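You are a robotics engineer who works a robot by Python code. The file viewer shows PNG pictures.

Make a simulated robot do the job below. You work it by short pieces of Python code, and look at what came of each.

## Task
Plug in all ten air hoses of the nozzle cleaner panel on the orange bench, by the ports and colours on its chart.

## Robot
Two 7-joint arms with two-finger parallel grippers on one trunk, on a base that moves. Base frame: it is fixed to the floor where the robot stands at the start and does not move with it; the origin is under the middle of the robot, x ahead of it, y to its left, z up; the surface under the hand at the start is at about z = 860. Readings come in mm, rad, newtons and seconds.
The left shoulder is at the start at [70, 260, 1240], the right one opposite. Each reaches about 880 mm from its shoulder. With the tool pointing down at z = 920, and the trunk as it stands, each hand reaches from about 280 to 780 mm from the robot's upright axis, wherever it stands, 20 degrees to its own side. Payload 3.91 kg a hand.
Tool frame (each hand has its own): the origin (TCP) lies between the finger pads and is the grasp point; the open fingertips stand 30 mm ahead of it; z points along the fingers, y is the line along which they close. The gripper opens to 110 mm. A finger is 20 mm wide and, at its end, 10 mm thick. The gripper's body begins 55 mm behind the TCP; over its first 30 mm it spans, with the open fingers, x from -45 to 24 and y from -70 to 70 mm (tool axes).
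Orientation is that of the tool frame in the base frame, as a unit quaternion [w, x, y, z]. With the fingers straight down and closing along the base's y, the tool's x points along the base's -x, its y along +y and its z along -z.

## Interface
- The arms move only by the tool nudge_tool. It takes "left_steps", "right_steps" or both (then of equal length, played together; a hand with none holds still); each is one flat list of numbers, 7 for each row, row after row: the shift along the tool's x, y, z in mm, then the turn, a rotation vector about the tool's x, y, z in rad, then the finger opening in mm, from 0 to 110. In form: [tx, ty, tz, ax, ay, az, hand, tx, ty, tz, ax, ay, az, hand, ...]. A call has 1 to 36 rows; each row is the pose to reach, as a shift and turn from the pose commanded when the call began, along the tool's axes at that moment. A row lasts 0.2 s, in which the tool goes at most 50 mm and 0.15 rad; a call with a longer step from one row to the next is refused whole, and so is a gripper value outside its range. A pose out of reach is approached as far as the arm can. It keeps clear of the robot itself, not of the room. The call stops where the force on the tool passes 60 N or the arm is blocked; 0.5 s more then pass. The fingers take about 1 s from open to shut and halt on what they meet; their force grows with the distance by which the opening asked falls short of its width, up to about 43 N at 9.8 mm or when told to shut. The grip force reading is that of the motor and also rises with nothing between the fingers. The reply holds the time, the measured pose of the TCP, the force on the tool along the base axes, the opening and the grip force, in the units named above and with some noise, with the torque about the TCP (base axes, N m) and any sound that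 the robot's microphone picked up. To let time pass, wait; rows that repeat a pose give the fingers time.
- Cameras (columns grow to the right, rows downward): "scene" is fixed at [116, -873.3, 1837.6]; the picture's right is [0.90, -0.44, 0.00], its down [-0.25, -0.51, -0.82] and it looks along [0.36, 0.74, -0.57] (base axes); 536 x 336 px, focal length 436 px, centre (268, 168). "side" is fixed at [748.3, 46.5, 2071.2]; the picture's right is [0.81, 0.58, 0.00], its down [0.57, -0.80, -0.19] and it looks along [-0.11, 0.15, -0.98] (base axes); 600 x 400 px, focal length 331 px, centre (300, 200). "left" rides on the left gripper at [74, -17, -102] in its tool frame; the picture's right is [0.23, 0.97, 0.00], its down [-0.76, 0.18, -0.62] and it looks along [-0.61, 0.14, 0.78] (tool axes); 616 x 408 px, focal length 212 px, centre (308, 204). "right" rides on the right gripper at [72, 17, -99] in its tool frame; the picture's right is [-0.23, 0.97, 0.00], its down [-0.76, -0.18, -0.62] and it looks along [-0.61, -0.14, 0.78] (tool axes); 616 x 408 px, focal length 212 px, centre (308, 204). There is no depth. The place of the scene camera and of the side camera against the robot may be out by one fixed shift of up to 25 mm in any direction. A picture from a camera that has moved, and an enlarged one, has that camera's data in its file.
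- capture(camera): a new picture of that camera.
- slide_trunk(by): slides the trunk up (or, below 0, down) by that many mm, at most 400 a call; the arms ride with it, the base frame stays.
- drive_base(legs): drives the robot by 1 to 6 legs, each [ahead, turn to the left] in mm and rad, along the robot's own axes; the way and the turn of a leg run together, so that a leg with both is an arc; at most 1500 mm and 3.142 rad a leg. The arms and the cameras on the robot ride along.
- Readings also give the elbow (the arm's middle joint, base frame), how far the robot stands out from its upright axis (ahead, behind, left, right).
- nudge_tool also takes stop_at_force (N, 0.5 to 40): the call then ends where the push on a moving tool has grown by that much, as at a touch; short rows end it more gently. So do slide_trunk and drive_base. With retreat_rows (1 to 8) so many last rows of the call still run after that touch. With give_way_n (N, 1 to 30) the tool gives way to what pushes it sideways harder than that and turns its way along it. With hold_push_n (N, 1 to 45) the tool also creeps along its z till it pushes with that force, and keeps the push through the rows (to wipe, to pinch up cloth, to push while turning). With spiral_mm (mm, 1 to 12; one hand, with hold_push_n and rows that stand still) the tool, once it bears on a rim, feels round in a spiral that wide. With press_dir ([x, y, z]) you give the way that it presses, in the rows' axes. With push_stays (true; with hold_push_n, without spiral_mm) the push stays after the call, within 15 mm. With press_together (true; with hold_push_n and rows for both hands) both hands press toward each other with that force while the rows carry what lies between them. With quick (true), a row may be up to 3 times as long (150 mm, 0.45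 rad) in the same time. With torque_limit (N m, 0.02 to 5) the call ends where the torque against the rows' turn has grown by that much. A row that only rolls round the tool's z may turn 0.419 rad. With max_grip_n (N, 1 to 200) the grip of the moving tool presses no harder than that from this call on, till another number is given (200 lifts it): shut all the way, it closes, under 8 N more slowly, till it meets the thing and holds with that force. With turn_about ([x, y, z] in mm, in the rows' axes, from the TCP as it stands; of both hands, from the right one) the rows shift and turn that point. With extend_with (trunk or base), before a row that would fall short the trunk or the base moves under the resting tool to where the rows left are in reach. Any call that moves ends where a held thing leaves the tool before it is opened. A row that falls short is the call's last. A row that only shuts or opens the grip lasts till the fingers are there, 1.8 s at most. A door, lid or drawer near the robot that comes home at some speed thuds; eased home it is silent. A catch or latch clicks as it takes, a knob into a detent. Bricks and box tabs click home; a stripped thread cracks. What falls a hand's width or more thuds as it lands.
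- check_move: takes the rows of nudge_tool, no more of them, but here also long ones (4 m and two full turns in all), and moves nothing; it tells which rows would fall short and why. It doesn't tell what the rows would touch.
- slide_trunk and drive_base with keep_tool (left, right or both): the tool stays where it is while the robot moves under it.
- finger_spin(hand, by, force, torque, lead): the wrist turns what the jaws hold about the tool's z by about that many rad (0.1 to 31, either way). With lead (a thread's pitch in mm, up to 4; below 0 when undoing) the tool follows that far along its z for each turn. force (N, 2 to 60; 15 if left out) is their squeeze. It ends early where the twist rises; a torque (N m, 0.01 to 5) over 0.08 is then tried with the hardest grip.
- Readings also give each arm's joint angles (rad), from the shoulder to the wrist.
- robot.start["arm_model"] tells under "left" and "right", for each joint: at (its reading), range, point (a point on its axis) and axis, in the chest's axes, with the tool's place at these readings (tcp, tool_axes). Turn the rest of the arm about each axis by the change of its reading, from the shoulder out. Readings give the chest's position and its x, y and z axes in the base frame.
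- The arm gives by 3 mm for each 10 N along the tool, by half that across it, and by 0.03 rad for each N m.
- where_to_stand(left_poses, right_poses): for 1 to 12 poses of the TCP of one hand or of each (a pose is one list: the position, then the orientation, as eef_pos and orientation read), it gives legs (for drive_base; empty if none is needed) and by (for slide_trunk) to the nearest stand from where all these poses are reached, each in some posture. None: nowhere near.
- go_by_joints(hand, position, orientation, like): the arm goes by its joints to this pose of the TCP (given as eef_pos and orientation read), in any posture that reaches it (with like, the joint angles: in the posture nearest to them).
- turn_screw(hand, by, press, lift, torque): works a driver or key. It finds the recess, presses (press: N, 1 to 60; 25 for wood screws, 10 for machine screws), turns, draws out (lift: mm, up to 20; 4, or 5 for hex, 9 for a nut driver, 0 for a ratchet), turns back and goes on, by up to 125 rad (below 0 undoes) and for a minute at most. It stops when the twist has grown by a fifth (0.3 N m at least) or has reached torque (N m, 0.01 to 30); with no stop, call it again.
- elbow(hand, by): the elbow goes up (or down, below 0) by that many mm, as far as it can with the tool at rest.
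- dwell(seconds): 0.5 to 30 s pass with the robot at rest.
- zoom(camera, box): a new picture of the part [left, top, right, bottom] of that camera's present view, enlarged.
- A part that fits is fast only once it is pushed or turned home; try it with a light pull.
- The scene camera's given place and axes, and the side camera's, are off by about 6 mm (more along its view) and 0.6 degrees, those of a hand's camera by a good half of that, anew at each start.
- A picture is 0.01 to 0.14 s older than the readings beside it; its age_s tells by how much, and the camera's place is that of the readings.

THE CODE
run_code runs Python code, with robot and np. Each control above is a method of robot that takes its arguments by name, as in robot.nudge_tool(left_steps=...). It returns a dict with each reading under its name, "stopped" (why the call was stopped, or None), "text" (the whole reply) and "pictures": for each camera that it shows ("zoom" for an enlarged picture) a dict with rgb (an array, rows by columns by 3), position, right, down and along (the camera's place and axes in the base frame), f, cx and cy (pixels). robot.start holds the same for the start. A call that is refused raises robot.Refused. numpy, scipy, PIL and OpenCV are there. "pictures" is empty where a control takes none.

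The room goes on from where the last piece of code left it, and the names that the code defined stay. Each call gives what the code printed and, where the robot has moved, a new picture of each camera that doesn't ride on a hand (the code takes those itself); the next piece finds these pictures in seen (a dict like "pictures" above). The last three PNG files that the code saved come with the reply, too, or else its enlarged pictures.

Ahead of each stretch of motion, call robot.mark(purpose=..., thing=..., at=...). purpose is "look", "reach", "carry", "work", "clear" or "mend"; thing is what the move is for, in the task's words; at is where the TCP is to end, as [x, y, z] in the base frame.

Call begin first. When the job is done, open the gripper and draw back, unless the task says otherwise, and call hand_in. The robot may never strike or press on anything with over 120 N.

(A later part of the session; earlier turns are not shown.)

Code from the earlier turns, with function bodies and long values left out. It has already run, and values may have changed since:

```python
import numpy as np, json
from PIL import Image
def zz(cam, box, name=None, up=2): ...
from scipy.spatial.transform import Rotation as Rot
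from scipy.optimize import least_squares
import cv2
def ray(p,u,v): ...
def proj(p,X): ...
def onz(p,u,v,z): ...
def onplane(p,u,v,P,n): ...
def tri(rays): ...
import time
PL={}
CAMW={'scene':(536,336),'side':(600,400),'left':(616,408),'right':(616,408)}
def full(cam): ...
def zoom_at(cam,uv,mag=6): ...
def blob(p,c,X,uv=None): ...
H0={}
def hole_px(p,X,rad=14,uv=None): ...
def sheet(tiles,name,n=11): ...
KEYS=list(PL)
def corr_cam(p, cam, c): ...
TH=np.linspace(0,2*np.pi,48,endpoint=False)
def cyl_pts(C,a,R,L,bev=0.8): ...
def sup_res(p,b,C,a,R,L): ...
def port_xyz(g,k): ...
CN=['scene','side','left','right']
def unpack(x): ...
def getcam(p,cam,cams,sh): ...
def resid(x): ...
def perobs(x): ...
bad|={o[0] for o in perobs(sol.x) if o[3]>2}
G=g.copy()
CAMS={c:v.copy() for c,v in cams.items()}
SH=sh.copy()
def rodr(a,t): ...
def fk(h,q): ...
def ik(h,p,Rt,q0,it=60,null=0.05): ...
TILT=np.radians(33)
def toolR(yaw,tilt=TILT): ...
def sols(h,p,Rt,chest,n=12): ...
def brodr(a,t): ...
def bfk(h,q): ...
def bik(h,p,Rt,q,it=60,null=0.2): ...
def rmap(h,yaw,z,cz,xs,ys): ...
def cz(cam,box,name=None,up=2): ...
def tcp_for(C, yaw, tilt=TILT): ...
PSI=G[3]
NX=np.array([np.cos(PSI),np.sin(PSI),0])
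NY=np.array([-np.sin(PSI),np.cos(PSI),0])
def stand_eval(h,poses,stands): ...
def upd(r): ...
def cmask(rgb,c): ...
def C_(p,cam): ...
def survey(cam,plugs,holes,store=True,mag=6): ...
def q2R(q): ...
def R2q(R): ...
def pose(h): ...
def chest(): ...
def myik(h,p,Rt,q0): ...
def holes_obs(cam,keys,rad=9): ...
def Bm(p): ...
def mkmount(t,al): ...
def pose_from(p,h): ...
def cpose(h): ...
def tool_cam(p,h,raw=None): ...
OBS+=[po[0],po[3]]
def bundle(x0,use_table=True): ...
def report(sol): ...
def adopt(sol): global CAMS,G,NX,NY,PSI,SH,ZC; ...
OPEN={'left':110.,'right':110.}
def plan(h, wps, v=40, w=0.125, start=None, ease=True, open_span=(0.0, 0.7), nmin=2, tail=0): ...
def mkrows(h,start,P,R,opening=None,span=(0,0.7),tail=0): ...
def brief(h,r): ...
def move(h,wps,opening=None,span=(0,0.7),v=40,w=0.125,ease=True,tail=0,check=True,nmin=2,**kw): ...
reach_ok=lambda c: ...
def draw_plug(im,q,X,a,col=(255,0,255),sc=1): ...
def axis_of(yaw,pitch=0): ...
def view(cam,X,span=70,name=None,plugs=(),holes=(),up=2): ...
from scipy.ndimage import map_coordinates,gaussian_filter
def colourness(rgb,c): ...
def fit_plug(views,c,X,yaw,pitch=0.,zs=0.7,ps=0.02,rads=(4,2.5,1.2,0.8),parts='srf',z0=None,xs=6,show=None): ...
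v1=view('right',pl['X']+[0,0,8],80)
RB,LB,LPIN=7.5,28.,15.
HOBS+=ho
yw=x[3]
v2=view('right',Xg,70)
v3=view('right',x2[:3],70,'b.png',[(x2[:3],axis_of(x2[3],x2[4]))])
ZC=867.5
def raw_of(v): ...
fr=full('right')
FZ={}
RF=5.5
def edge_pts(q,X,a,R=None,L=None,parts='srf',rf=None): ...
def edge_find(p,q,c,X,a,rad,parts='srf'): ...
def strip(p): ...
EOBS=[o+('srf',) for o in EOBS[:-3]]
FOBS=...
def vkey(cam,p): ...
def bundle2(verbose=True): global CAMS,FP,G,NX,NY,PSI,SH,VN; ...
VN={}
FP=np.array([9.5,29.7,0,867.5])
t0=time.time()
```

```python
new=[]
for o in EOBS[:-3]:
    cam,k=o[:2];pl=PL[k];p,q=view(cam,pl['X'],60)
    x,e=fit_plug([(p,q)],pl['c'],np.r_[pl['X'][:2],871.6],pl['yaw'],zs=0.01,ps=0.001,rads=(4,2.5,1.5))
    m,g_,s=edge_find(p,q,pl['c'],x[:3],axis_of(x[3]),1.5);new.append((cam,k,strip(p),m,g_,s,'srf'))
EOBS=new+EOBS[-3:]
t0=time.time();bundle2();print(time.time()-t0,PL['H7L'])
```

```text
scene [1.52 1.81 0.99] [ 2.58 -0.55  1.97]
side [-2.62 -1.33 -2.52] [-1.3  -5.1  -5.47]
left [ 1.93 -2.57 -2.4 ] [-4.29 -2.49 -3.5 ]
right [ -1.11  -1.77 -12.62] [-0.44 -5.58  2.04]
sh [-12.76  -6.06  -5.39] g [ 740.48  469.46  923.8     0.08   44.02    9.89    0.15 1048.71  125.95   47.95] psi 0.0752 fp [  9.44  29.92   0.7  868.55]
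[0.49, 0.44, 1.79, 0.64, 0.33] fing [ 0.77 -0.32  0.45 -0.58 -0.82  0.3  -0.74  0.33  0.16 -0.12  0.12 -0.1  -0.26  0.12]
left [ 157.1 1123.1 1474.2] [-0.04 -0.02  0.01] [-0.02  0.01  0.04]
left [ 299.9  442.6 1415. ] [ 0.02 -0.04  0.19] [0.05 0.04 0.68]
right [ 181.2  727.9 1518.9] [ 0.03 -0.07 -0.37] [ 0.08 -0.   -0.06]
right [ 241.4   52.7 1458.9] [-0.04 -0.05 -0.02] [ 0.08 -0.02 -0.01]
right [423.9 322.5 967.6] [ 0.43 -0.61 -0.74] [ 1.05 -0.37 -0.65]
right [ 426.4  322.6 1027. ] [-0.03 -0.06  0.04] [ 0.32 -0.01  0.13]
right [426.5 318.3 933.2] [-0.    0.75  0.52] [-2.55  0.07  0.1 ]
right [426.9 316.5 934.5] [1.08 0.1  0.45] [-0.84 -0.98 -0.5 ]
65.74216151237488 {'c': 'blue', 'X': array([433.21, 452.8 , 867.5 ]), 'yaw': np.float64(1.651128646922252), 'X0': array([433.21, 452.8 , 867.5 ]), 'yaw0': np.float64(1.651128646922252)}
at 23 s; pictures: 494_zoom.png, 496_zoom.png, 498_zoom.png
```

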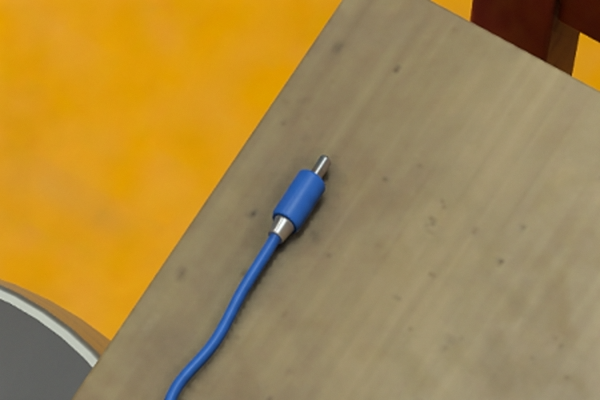

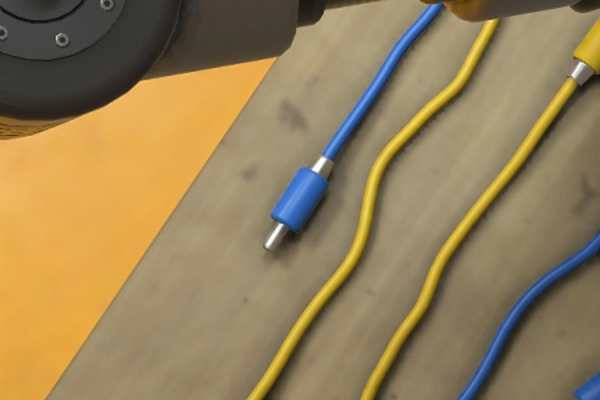

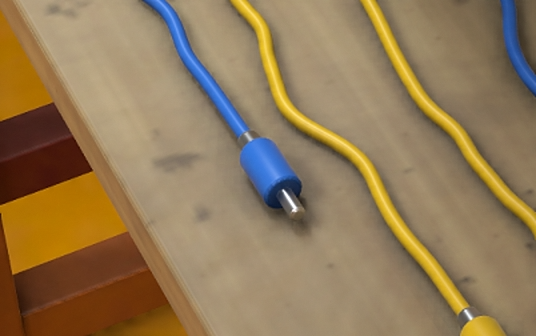

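```python
class _O: pass
_ls=least_squares
def gn(fun,x0,iters=4,**kw):
    x=np.array(x0,float)
    for it in range(iters):
        r=fun(x);J=np.empty((len(r),len(x)))
        for j in range(len(x)):
            d=np.zeros(len(x));d[j]=1e-5;J[:,j]=(fun(x+d)-r)/1e-5
        dx=np.zeros(len(x))
        for _ in range(10):
            w=(1+((r+J@dx)/2)**2)**-0.25;dx=np.linalg.lstsq(J*w[:,None],-r*w,rcond=None)[0]
        x+=dx
        if np.abs(J@dx).max()<0.05: break
    o=_O();o.x=x;o.fun=fun(x);return o
def bundle3():
    global least_squares
    least_squares=lambda f,x0,**kw:gn(f,x0,3)
    try: bundle2()
    finally: least_squares=_ls
bundle3();print(PL['H7L'])
```

```text
scene [ 1.45 -0.31 13.42] [ 2.42 -0.52  3.2 ]
side [-4.09 -0.51  1.3 ] [ 1.4   0.85 -5.21]
left [-0.81 -1.96  0.72] [-2.16 -0.33 -1.47]
right [ -0.85  -1.98 -10.37] [ 0.39 -7.54  4.02]
sh [-15.47 -11.9   -4.85] g [ 740.68  469.45  921.6     0.07   43.91    9.96   -0.01 1046.33  125.76   47.85] psi 0.0737 fp [  9.38  29.87   0.66 867.85]
[0.38, 0.34, 0.38, 0.62, 0.32] fing [ 0.1  -0.03 -0.11 -0.18 -0.05  0.01  0.09  0.19 -0.03 -0.02  0.01  0.12 -0.09  0.05]
left [ 157.1 1123.1 1474.2] [-0.32 -0.09 -0.11] [-0.95 -1.33 -0.23]
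left [ 299.9  442.6 1415. ] [ 0.24 -0.06  0.12] [ 0.45  1.25 -0.1 ]
right [ 181.2  727.9 1518.9] [ 0.21 -0.1   0.08] [-0.    1.14 -0.76]
right [ 241.4   52.7 1458.9] [ 0.78 -0.29  0.09] [ 0.46  1.13 -1.77]
right [423.9 322.5 967.6] [-0.23 -1.2  -0.77] [ 0.72 -1.49  0.67]
right [ 426.4  322.6 1027. ] [-0.25 -0.54 -0.37] [ 0.83 -1.29  1.36]
right [426.5 318.3 933.2] [-0.37  0.73  0.26] [-0.82 -0.53 -0.04]
right [426.9 316.5 934.5] [ 0.57 -0.11  0.3 ] [0.29 0.6  0.07]
{'c': 'blue', 'X': array([433.77, 452.93, 867.5 ]), 'yaw': np.float64(1.6447223382311713), 'X0': array([433.77, 452.93, 867.5 ]), 'yaw0': np.float64(1.6447223382311713)}
at 23 s; pictures: none, as the robot has not moved
```

```python
def tcp_for(C,yaw,tilt=TILT):
    Rt=toolR(yaw,tilt);return np.array(C,float)+[0,0,-1.2]+axis_of(yaw)*0.5-Rt[:,2]*30,Rt
def est(h):
    p1,R1=cpose(h);p2,R2=pose(h)
    return (p1+p2)/2,Rot.from_matrix([R1,R2]).mean().as_matrix()
def rows_rel(h,R0,steps):
    # steps: (shift in base axes, turn in base axes, opening)
    return [float(x) for d,w,o in steps for x in(*(R0.T@np.array(d,float)),*(R0.T@np.array(w,float)),o)]
def nudge(h,rows,**kw):
    r=upd(robot.nudge_tool(**{h+'_steps':rows},**kw));OPEN[h]=rows[-1];brief(h,r);return r
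def brief(h,r):
    print(f"  t={r.get('time')} pos={r.get(h+'_eef_pos')} F={r.get(h+'_wrist_force')} T={r.get(h+'_ft_torque')} open={r.get(h+'_opening')} grip={r.get(h+'_grip_force')} q={r.get(h+'_joint angles')}")
    known=('time','left_','right_','trunk travel','robot x','stands out','chest ','right joints','left joints')
    for l in r['text'].split('\n'):
        if l.strip() and (not l.startswith(known) or 'mean' in l): print('   >',l)
t,R=est('right');Rt=toolR(PL['H7L']['yaw']);w=Rot.from_matrix(Rt@R.T).as_rotvec();print(np.degrees(w))
d=np.array([0.3,3.6,1.8])
nudge('right',rows_rel('right',R,[(d,[0,0,0],32),(d,[0,0,0],0)]))
def tview(h,Xt,span=70):
    f=full(h);fq=tool_cam(C_(f,h),h,f);W,H=CAMW[h];dist=(Xt-fq['position'])@fq['along']
    p=zoom_at(h,proj(fq,Xt),min(8,max(1,dist/fq['f']*H/span)));return p,tool_cam(C_(p,h),h,p)
A_T=np.array([-np.cos(TILT),0,np.sin(TILT)]);UP_T=np.array([-np.sin(TILT),0,-np.cos(TILT)]);X_T=np.array([0,0,30.])+1.2*UP_T-0.5*A_T
tv=tview('right',X_T,50)
x,e=fit_plug([tv],'blue',X_T,np.pi,TILT,zs=3,xs=3,ps=0.05,parts='sbf',show='a.png');print(x[:3],X_T,np.degrees(x[3:]),e)
```

```text
[-0.15  0.33 -0.39]
  t=24.1 pos=[434.9, 437.2, 892.4] F=[-0.3, 0.5, -0.3] T=[-0.02, 0.0, 0.03] open=13.4 grip=43.3 q=[1.129, 1.079, -1.656, 1.911, -0.731, 0.028, 0.826]
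[-5.03 -1.48 37.59] [-0.23  0.   28.72] [181.6   31.33] 1.0836235298396413
at 24 s; pictures: scene, side, a.png
```

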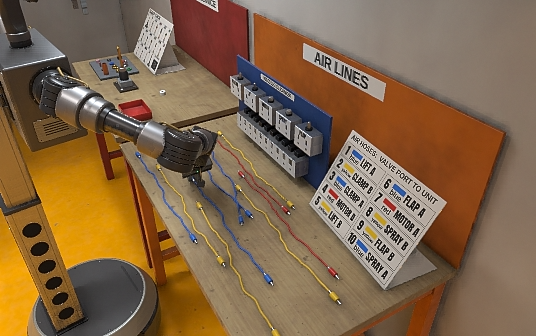

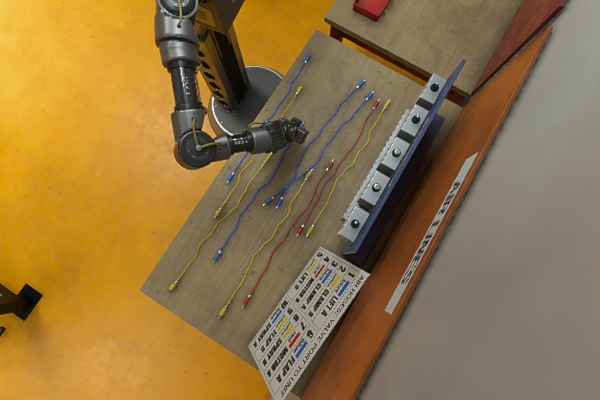

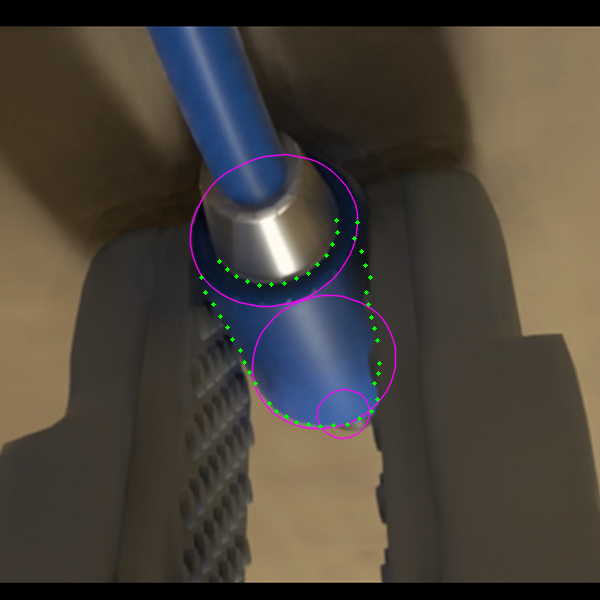

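```python
def inhand(h,c,show=None,x0=None):
    p,q=tview(h,X_T,50);side=np.sign(q['position'][1])
    def geo(y): return X_T+A_T*y[0]+UP_T*y[1]+[0,y[2],0],axis_of(np.pi+y[4],TILT+y[3])
    def sel(X,a):
        uv,nn,K=edge_pts(q,X,a,parts='bf');lim=[proj(q,X+a*LB/2+np.array([0,side*s,0]))[0] for s in(3.5,-7)]
        return np.array([k=='b' or min(lim)<u[0]<max(lim) for k,u in zip(K,uv)])
    best=None
    for st in([np.zeros(5),np.array([0,2.5,0,0,0]),np.array([0,-2.5,0,0,0])] if x0 is None else [np.array(x0)]):
        y=st.astype(float)
        for rad in(3.5,2,1,0.7):
            X,a=geo(y);m,g_,s=edge_find(p,q,c,X,a,rad,'bf');k=sel(X,a)
            def res(y):
                uv,nn,K=edge_pts(q,*geo(y),parts='bf');return np.r_[(((uv-m)*nn).sum(1)/s/0.15)[k],y/[2.5,3,0.5,0.15,0.03]]
            o=least_squares(res,y,loss='soft_l1',x_scale=[1,1,1,.05,.05]);y=o.x
        if best is None or o.cost<best[0]: best=(o.cost,y,m[k],s)
    cost,y,m,s=best;X,a=geo(y)
    if show:
        im=cv2.resize(p['rgb'],None,fx=1.5,fy=1.5,interpolation=cv2.INTER_CUBIC);draw_plug(im,q,X,a,sc=1.5)
        for u in m: cv2.circle(im,tuple(np.round(u*1.5).astype(int)),2,(0,255,0),-1)
        Image.fromarray(im).save(show)
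    print(f'  in hand: axial {y[0]:.1f} up {y[1]:.1f} side {y[2]:.1f} pitch(down+) {np.degrees(y[3]):.1f} yaw {np.degrees(y[4]):.1f} cost {cost:.1f}')
    return X,a,y
Xh,ah,yh=inhand('right','blue')
def port_pose(k,gap,Xh=None,ah=None):
    # TCP pose with the pin's tip 'gap' before the hole and the plug along the hole's axis
    Xh=X_T if Xh is None else Xh;ah=A_T if ah is None else ah
    tl=np.arctan2(ah[2],-ah[0]);Rt=toolR(PSI,tl)
    return port_xyz(G,k)-NX*gap-Rt@(Xh+ah*(LB/2+LPIN)),Rt
def mark(purpose,thing,at): robot.mark(purpose=purpose,thing=thing,at=[float(v) for v in at])
PL['H7L']['moved']=True
t,R=est('right');pf,Rf=port_pose('10',20)
mark('carry','blue hose to valve port 10',port_pose('10',-15)[0])
y0=PL['H7L']['yaw']
wps=[(t+[0,-8,50],R),(t+[55,-75,165],toolR(y0-0.4)),(pf-NX*70+[0,10,95],toolR(PSI+0.3)),(pf-NX*25+[0,0,12],Rf),(pf,Rf)]
move('right',wps)
Xh,ah,yh=inhand('right','blue','a.png')
cz('scene',[170,130,330,290],'b.png');cz('side',[190,110,400,300],'c.png');
```

```text
in hand: axial 0.9 up -1.2 side -0.1 pitch(down+) -0.6 yaw 0.6 cost 0.9
  t=28.2 pos=[692.6, 269.9, 946.7] F=[-0.3, 0.0, -1.2] T=[0.01, -0.03, 0.05] open=13.4 grip=42.8 q=[1.276, 1.0, -1.552, 1.365, -0.777, -0.346, 1.922]
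  in hand: axial 1.4 up -1.5 side -0.1 pitch(down+) -0.9 yaw -0.0 cost 1.3
at 28 s; pictures: scene, side, a.png, b.png, c.png
```

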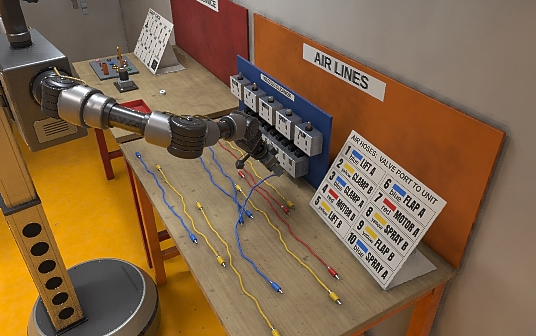

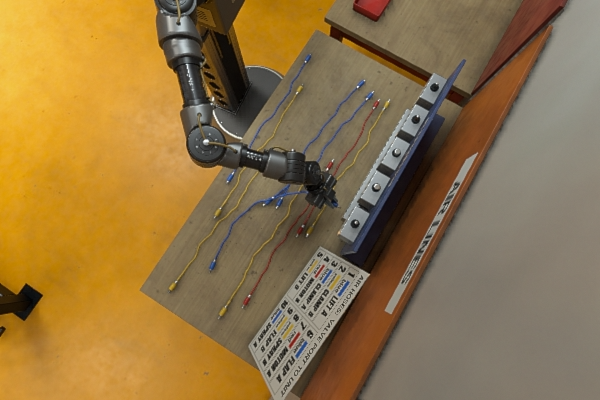

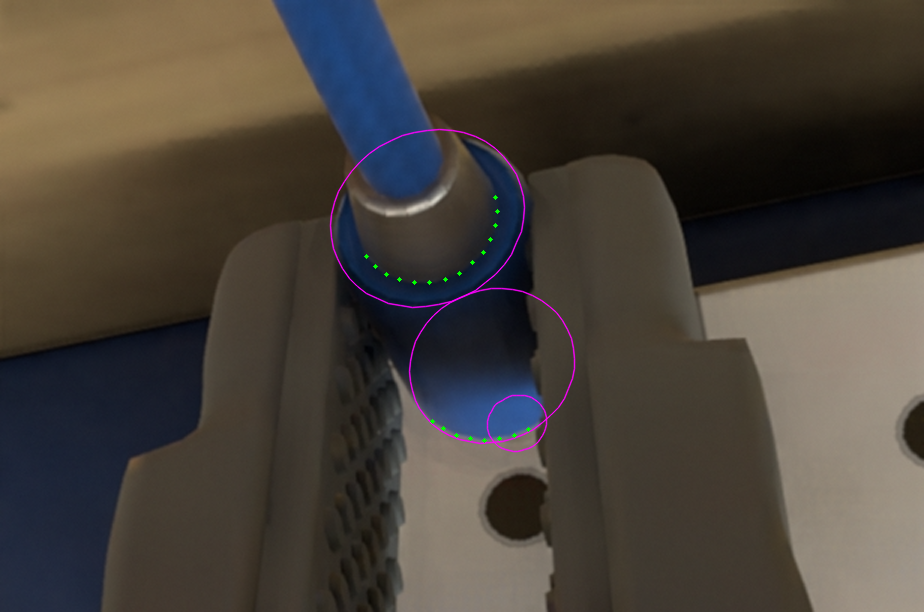

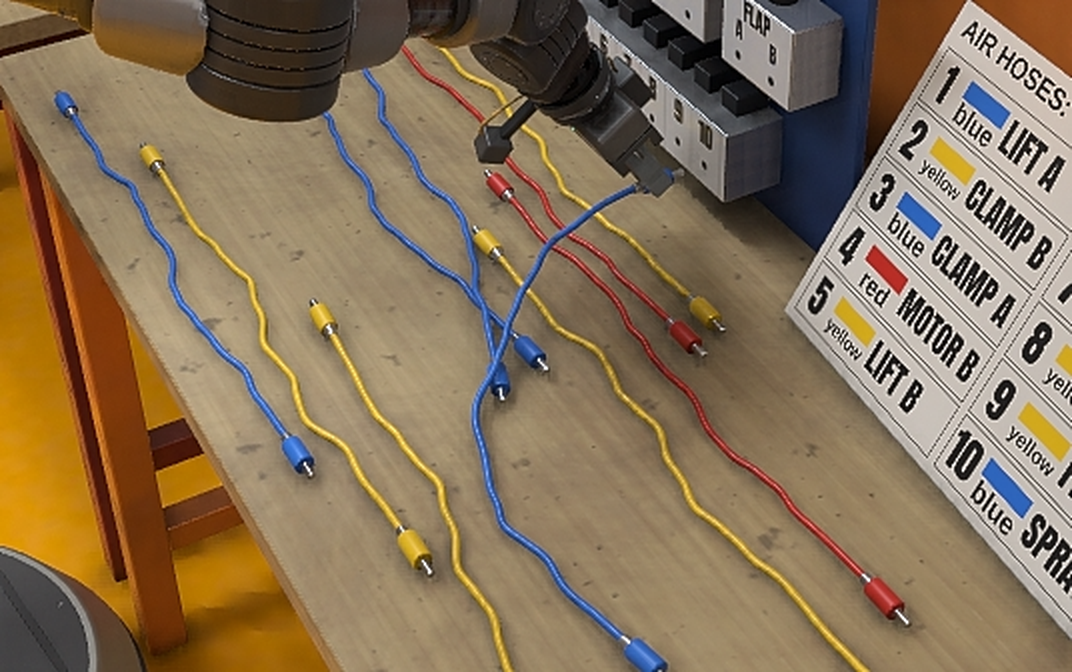

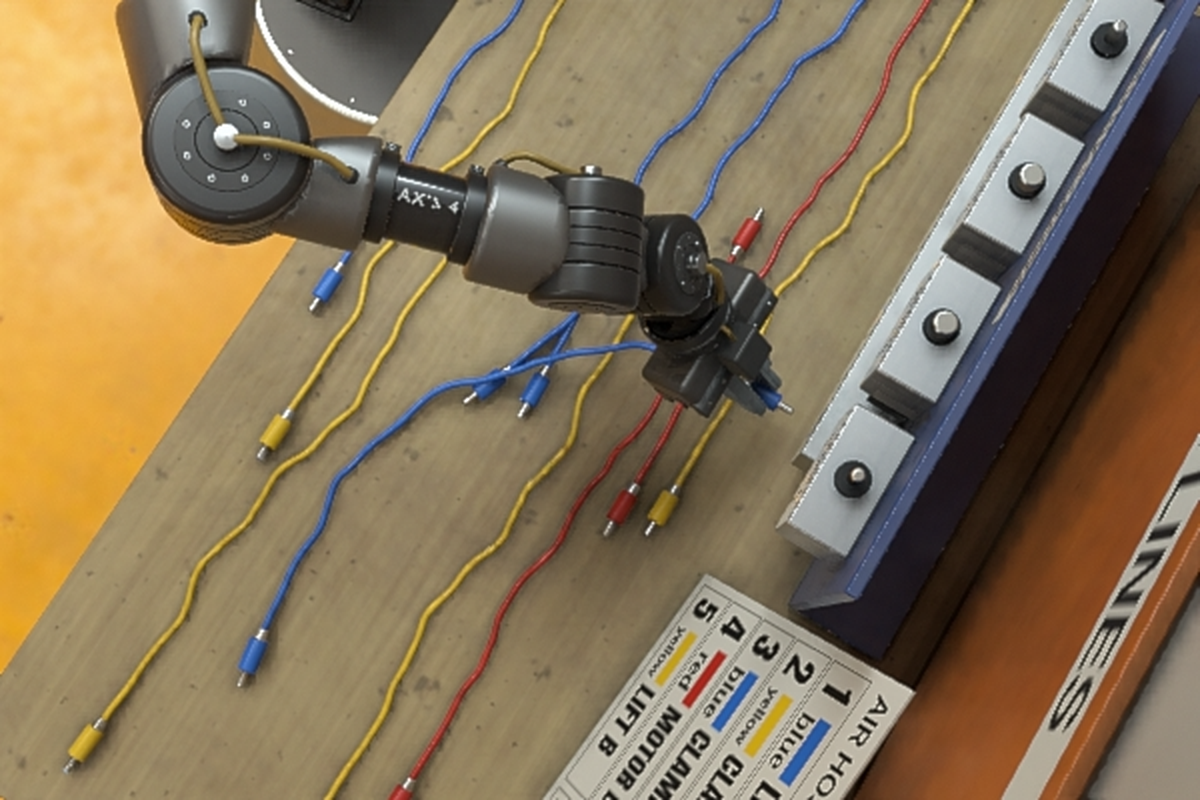

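```python
RH=3.75
def hole_edges(p,q,X,rad):
    s=q['f']/((X-q['position'])@q['along']);sg=max(0.7,0.1*s)
    if 'gray' not in p: p['gray']=gaussian_filter(p['rgb'].astype(np.float32).min(2),sg)
    g=p['gray'];E=np.outer(np.cos(TH),NY)+np.outer(np.sin(TH),[0,0,1]);ts=np.arange(max(0.5,RH-rad),RH+rad+0.01,0.04)
    S=proj(q,(X+ts[None,:,None]*E[:,None]).reshape(-1,3)).reshape(len(E),len(ts),2)
    V=map_coordinates(g,[S[...,1]-.5,S[...,0]-.5],order=1,mode='nearest');dark=np.percentile(V[:,:5],30)
    Gd=np.gradient(V,axis=1);j=Gd.argmax(1);ii=np.arange(len(E))
    So=proj(q,X+(ts[j]+1.3)[:,None]*E);Si=proj(q,X+(ts[j]-0.7)[:,None]*E)
    vo=map_coordinates(g,[So[:,1]-.5,So[:,0]-.5],order=1,mode='nearest');vi=map_coordinates(g,[Si[:,1]-.5,Si[:,0]-.5],order=1,mode='nearest')
    ok=(vo>0.8*np.percentile(vo,85))&(vi<0.55*vo)&(j>1)&(j<len(ts)-2)
    return S[ii,j],ok
def fit_hole(p,q,X):
    X=X.copy();r=RH
    for rad in(3,2,1.2):
        m,ok=hole_edges(p,q,X,rad)
        if ok.sum()<12: return None
        P=np.array([onplane(q,u,v,X,NX) for u,v in m[ok]]);a=(P-X)@NY;b=P[:,2]-X[2]
        o=least_squares(lambda y:np.r_[(np.hypot(a-y[0],b-y[1])-y[2])/0.1,(y[2]-RH)/0.1],[0,0,RH],loss='cauchy');X=X+NY*o.x[0]+[0,0,o.x[1]];r=o.x[2]
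    inl=np.abs(o.fun[:-1])<2
    return X,r,int(inl.sum()),m[ok][inl]
def see_holes(h,k,show=None,store=True):
    f0=full(h);f=C_(f0,h);W,H=CAMW[h];X0=port_xyz(G,k);obs=[];tiles=[]
    for kk in H0:
        X=port_xyz(G,kk);dist=(X-f['position'])@f['along']
        if np.linalg.norm(X-X0)>200 or dist<30 or kk in DONE: continue
        uv=proj(f,X)
        if not(15<uv[0]<W-15 and 15<uv[1]<H-15): continue
        p=zoom_at(h,uv,min(8,max(1,dist/f['f']*H/50)));q=C_(p,h);o=fit_hole(p,q,X)
        if o is None or o[2]<22 or abs(o[1]-RH)>0.3: continue
        obs.append((kk,q,proj(q,o[0]),o[0]-X,o[1],o[2],strip(p)))
        s=q['f']/dist;im=p['rgb'].copy()
        for u in o[3]: cv2.circle(im,tuple(np.round(u-.5).astype(int)),1,(0,255,0),-1)
        n=int(24*s);t=cv2.resize(cv2.getRectSubPix(im,(n,n),tuple(map(float,proj(q,X)))),(160,160));cv2.putText(t,kk,(2,12),0,0.45,(255,0,0),1);tiles.append(t)
    if show and tiles: sheet(tiles,show,len(tiles))
    print('  holes',[(o[0],round(float(o[3]@NY),1),round(float(o[3][2]),1),round(float(o[4]),2),o[5]) for o in obs])
    def res(d):
        r=[(proj(q,port_xyz(G,kk)+d[:3]+np.cross(d[3:],port_xyz(G,kk)-X0))-uv)/(q['f']/((X0-q['position'])@q['along']))/(0.08 if kk==k else 0.15) for kk,q,uv,_,_,_,_ in obs]
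        return np.concatenate(r+[d[:3]/1.2,d[3:]/0.003])
    d=least_squares(res,np.zeros(6),loss='soft_l1',x_scale=[1,1,1,.003,.003,.003]).x
    if store: HOBS.extend([(h,o[0],o[6],o[2]) for o in obs if o[5]>=36])
    t,R=pose_from(f0,h)
    return X0+d[:3],t,R,len(obs)
DONE=set()
def aim(h,k,c,show=None,show2=None):
    Xh,ah,yh=inhand(h,c,show);Xp,t,R,n=see_holes(h,k,show2)
    tip=t+R@(Xh+ah*(LB/2+LPIN));a=R@ah;d=Xp-tip
    print(f'  hole from tip: ahead {d@NX:.1f} left {d@NY:.1f} up {d[2]:.1f}; plug yaw off {np.degrees(np.arcsin(a@NY)):.1f} pitch up {np.degrees(np.arcsin(a[2])):.1f}; holes {n}')
    return dict(d=d,a=a,R=R,t=t,tip=tip,Xh=Xh,ah=ah,n=n,yh=yh)
A=aim('right','10','blue',None,'a.png')
Xc=A['t']+A['R']@A['Xh']
view('side',A['tip'],70,'b.png',[(Xc,A['a'])],[port_xyz(G,'10')]);view('scene',A['tip'],70,'c.png',[(Xc,A['a'])],[port_xyz(G,'10')]);
```

```text
in hand: axial 1.7 up -1.6 side -0.2 pitch(down+) -1.0 yaw -0.1 cost 1.4
  holes [('6', -2.1, 0.5, 3.68, 48), ('7', -1.9, 0.6, 3.68, 48), ('8', -1.6, 0.7, 3.66, 48), ('9', -1.2, 0.6, 3.67, 48), ('10', -1.0, 0.7, 3.67, 32)]
  hole from tip: ahead 18.2 left -2.9 up 1.5; plug yaw off 0.5 pitch up 0.8; holes 5
at 28 s; pictures: a.png, b.png, c.png
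```

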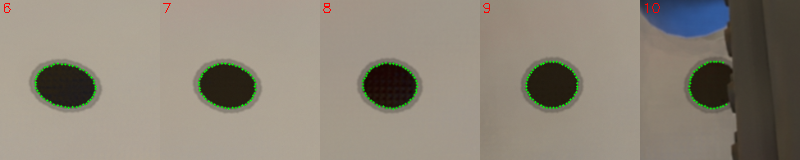

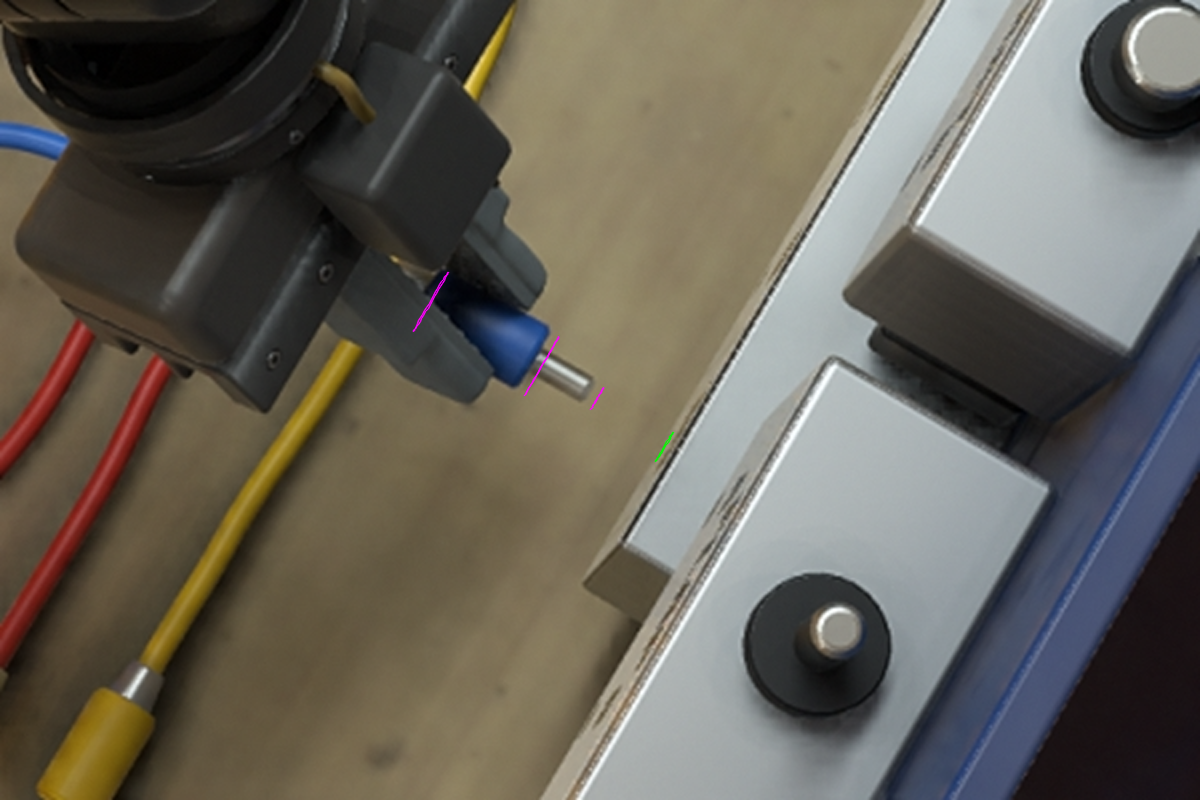

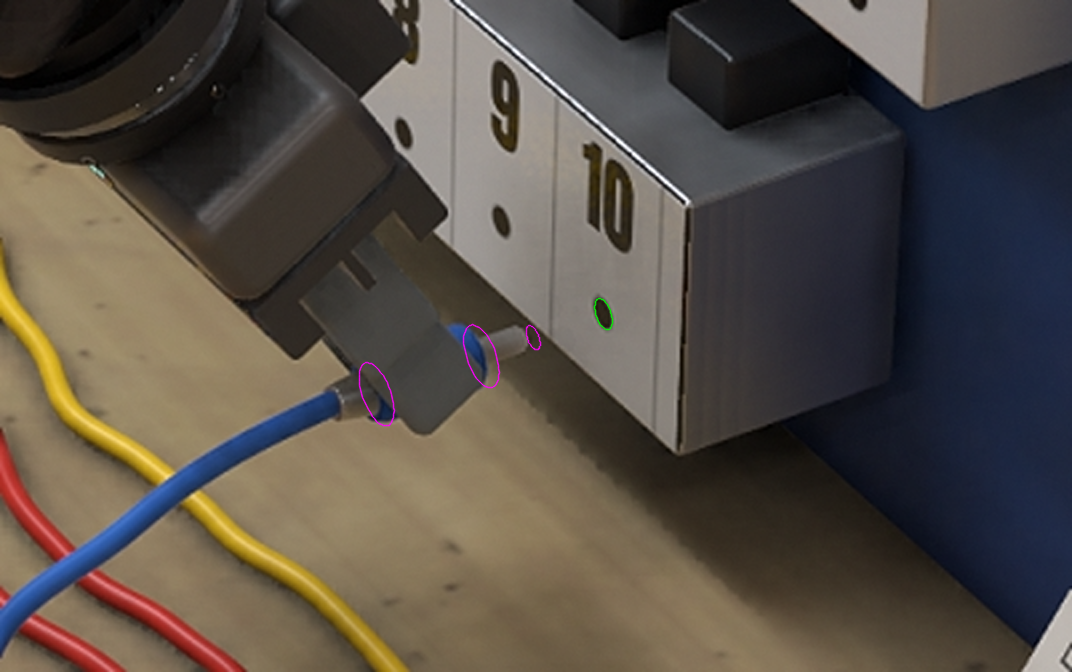

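```python
UP=np.array([0,0,1.])
def line_rows(h,R,pts,o=None,w=np.zeros(3)):
    # pts: list of (ahead,left,up,turn fraction) in the panel's axes
    return rows_rel(h,R,[(NX*a+NY*l+UP*u,w*fr,OPEN[h] if o is None else o) for a,l,u,fr in pts])
mark('work','push the blue plug into valve port 10',port_pose('10',-15)[0])
gap=20.4;l,u=-2.8,0.8
t0=est('right')[0]
pts=[(4,l*.4,u*.4,0),(9,l*.8,u*.8,0),(13.5,l,u,0)]+[(s,l,u,0) for s in np.arange(16.5,gap+19.1,2)]
r=nudge('right',line_rows('right',A['R'],pts),stop_at_force=10)
t1=est('right')[0];print('went',(t1-t0)@NX,(t1-t0)@NY,(t1-t0)[2])
Xp=port_xyz(G,'10')
view('side',Xp-NX*15,70,'b.png');view('scene',Xp-NX*15,70,'c.png');inhand('right','blue','a.png');
```

```text
t=31.6 pos=[722.5, 268.4, 948.2] F=[-1.5, -0.3, -0.3] T=[0.02, 0.02, 0.05] open=13.4 grip=42.8 q=[1.288, 0.929, -1.541, 1.201, -0.778, -0.281, 1.854]
   > stopped in row 15 (right hand): the force on the tool changed by as much as was asked; the commanded pose now lies on the row's line, as far along as the tool got
went 29.26813140089306 -3.5656502520487807 1.2146507384093184
  in hand: axial 1.0 up -1.3 side -0.1 pitch(down+) -0.7 yaw 0.1 cost 1.2
at 32 s; pictures: scene, side, b.png, c.png, a.png
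```

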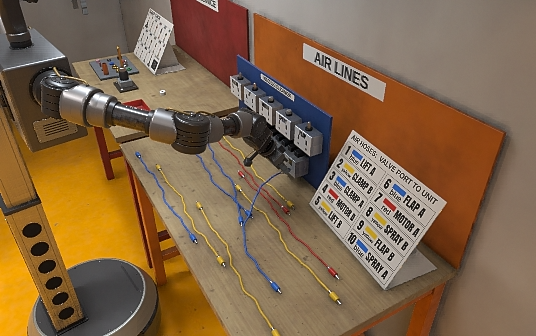

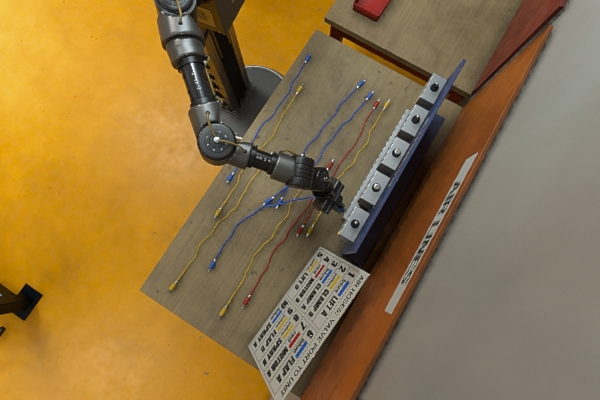

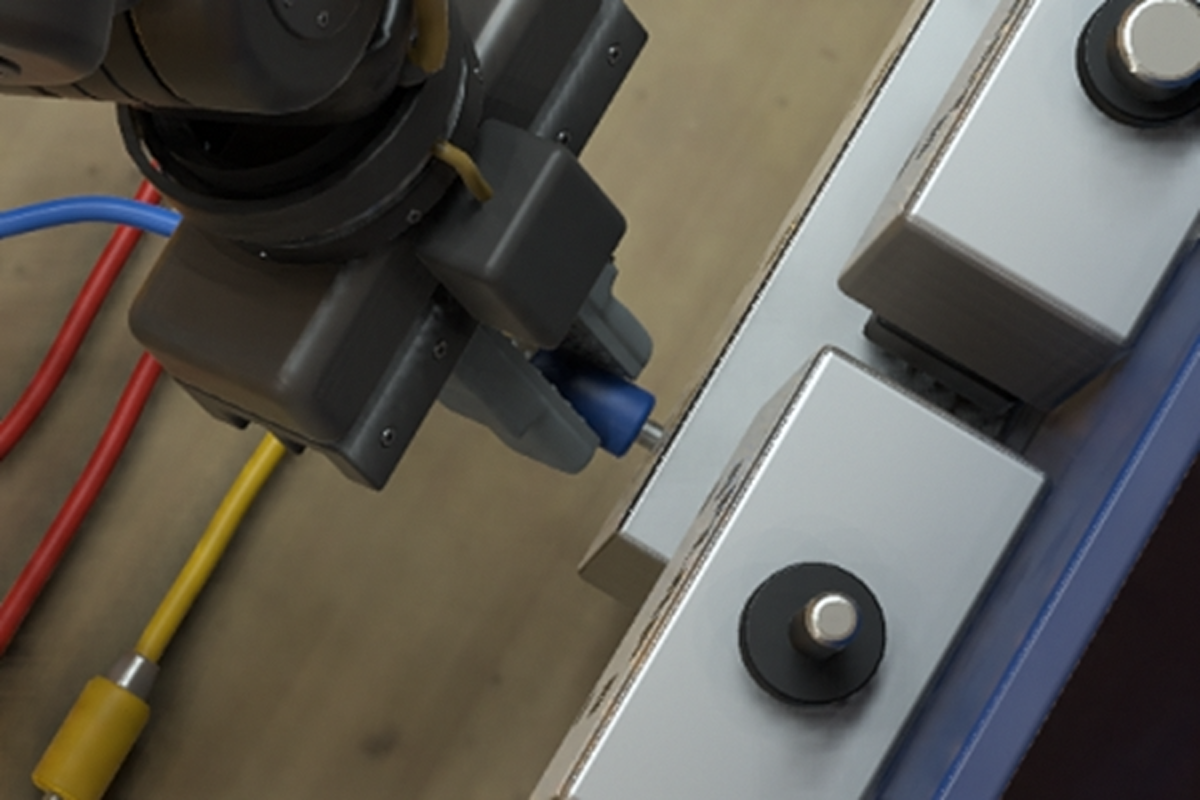

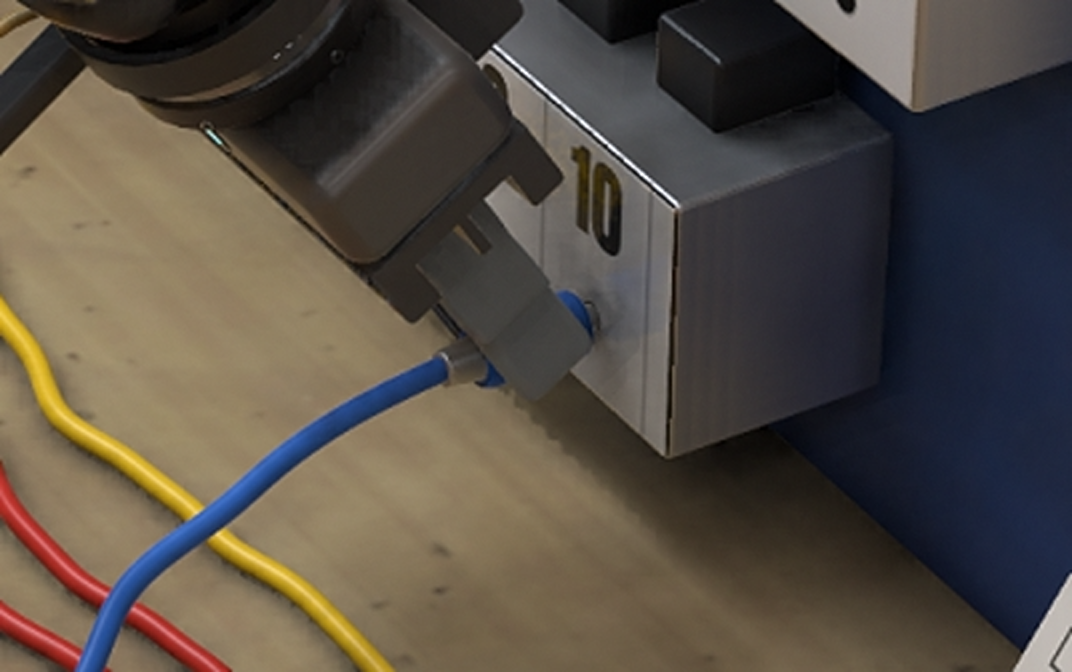

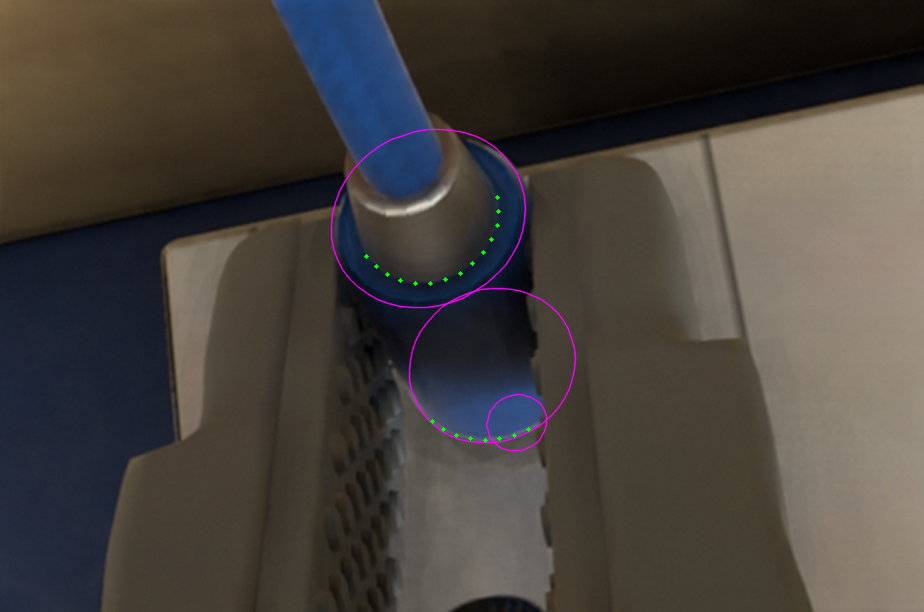

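```python
t1,R=est('right')
r=nudge('right',line_rows('right',R,[(s,0,-0.1*s,0) for s in np.arange(1.5,13.6,1.5)]),stop_at_force=28)
t2=est('right')[0];print('went',(t2-t1)@NX,(t2-t1)@NY,(t2-t1)[2],'total',(t2-t0)@NX);print(r.keys())
view('side',Xp-NX*15,70,'b.png');view('scene',Xp-NX*15,70,'c.png');inhand('right','blue');
```

```text
t=33.8 pos=[726.7, 270.3, 947.7] F=[-21.7, 0.2, 3.7] T=[0.03, 0.28, 0.04] open=13.4 grip=43.1 q=[1.293, 0.895, -1.538, 1.138, -0.792, -0.255, 1.838]
   > heard: snap
went 4.354594902785602 1.0024668002275123 0.3829807719173459 total 33.62272630367867
dict_keys(['stopped', 'text', 'time', 'left_eef_pos', 'left_orientation', 'left_wrist_force', 'left_ft_torque', 'left_opening', 'left_grip_force', 'left_joint angles', 'left_elbow', 'right_eef_pos', 'right_orientation', 'right_wrist_force', 'right_ft_torque', 'right_opening', 'right_grip_force', 'right_joint angles', 'right_elbow', "right joints allow a turn about the tool's z of", 'trunk travel left (down, up)', 'robot x, y, heading', 'stands out', 'chest position', 'chest axes', 'heard', 'pictures'])
  in hand: axial 1.1 up -1.4 side -0.1 pitch(down+) -0.8 yaw 0.2 cost 1.2
at 34 s; pictures: scene, side, b.png, c.png
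```

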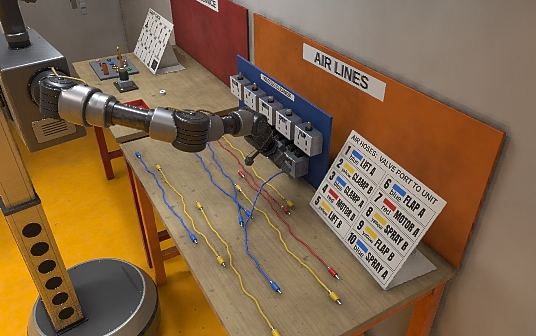

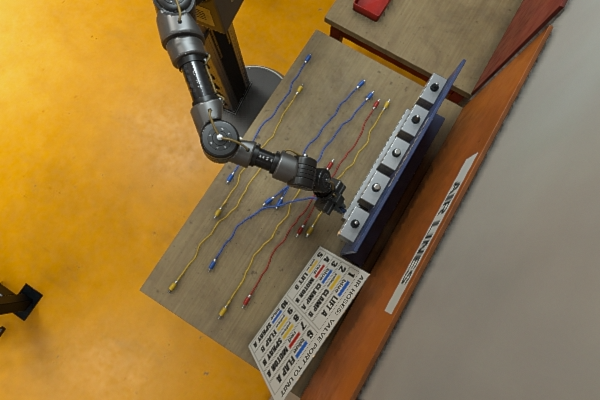

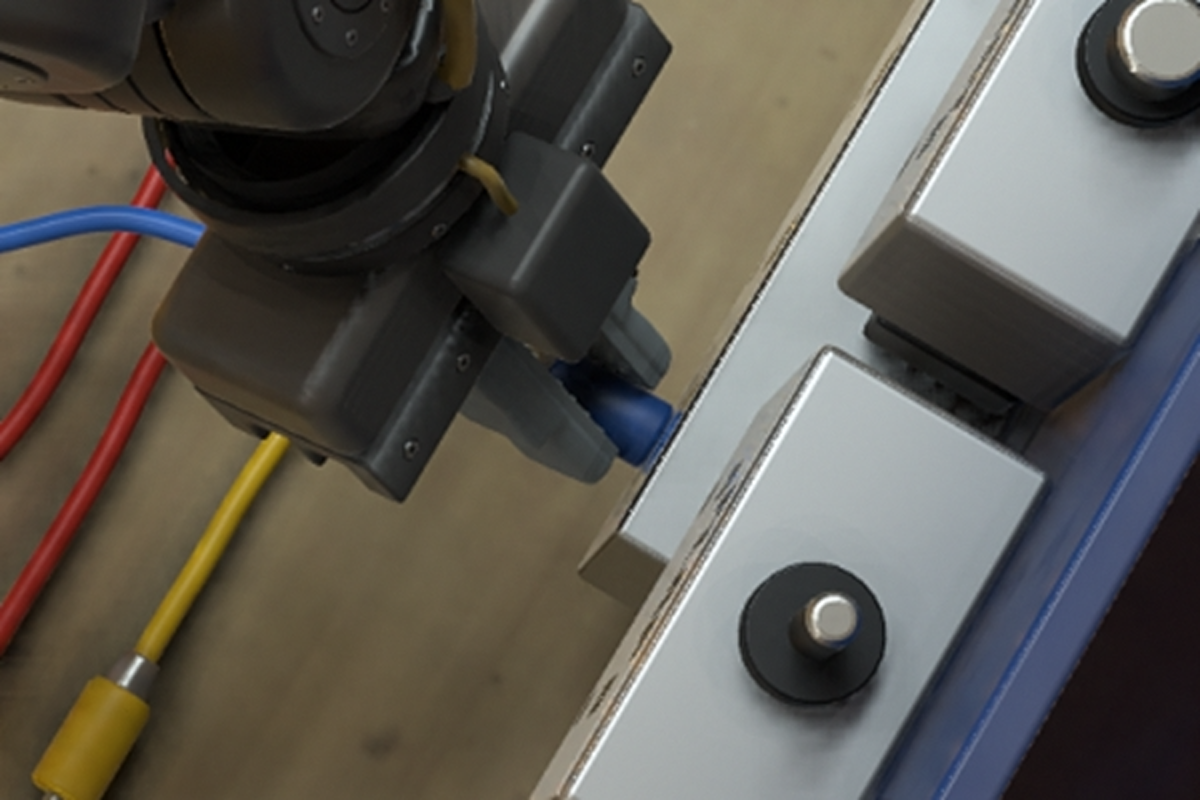

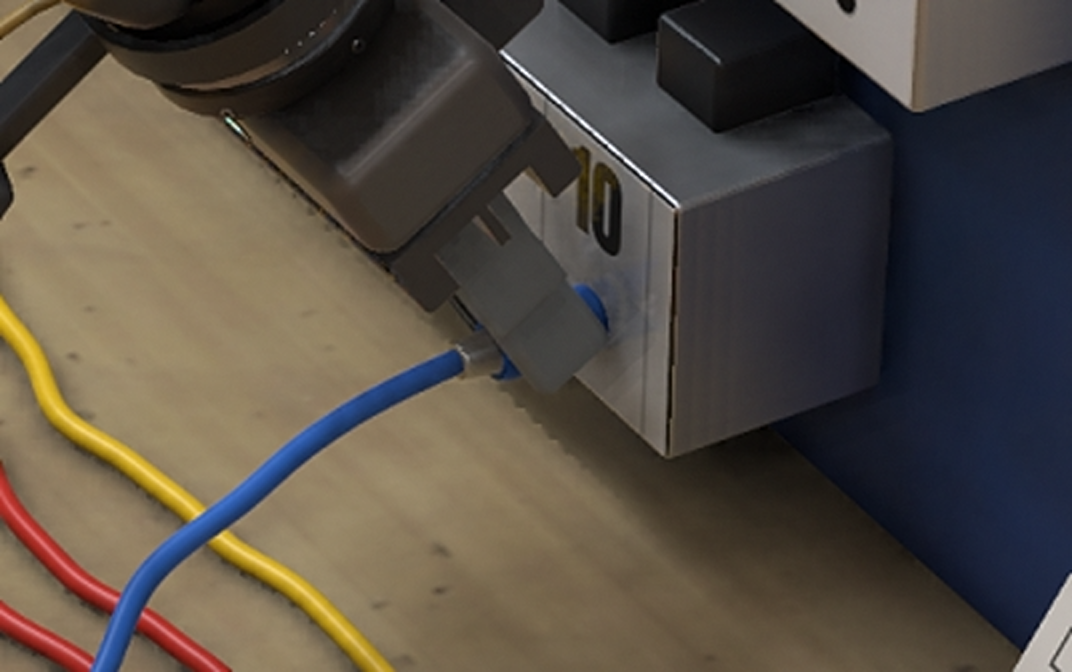

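```python
mark('work','light pull on the plug in port 10',t2)
r=nudge('right',line_rows('right',R,[(-3,0,.3,0),(-5.5,0,.55,0),(-6.5,0,.65,0),(-6.5,0,.65,0),(-6.5,0,.65,0)]))
t3=est('right')[0];print('went',(t3-t2)@NX)
```

```text
t=34.8 pos=[726.6, 270.4, 947.5] F=[-10.1, 0.8, 2.7] T=[0.01, 0.15, -0.02] open=13.4 grip=43.1 q=[1.288, 0.909, -1.534, 1.162, -0.787, -0.271, 1.845]
   > left_mean force: [-0.14, -0.02, 0.1]
   > right_mean force: [-10.45, 0.6, 1.68]
went 0.8828996327061868
at 35 s; pictures: scene, side
```

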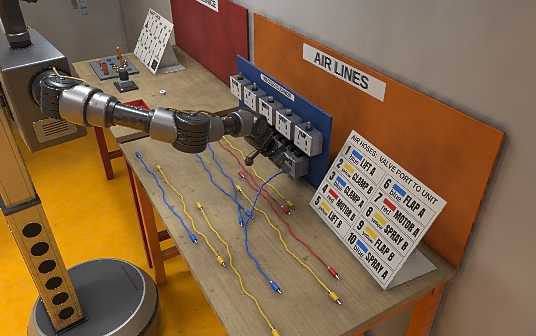

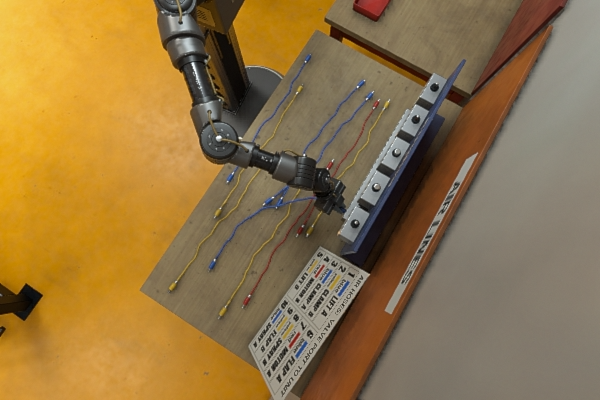

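```python
r=nudge('right',line_rows('right',R,[(-s,0,0.08*s,0) for s in np.arange(1.2,8.5,1.2)]),stop_at_force=15)
t3=est('right')[0];print('went',(t3-t2)@NX)
view('side',Xp-NX*15,70,'b.png');
```

```text
t=36.6 pos=[725.8, 269.1, 945.5] F=[7.6, -1.1, 1.8] T=[-0.03, -0.34, -0.04] open=13.4 grip=42.8 q=[1.278, 0.93, -1.525, 1.206, -0.764, -0.297, 1.855]
went -0.36043531006270113
at 37 s; pictures: scene, side, b.png
```

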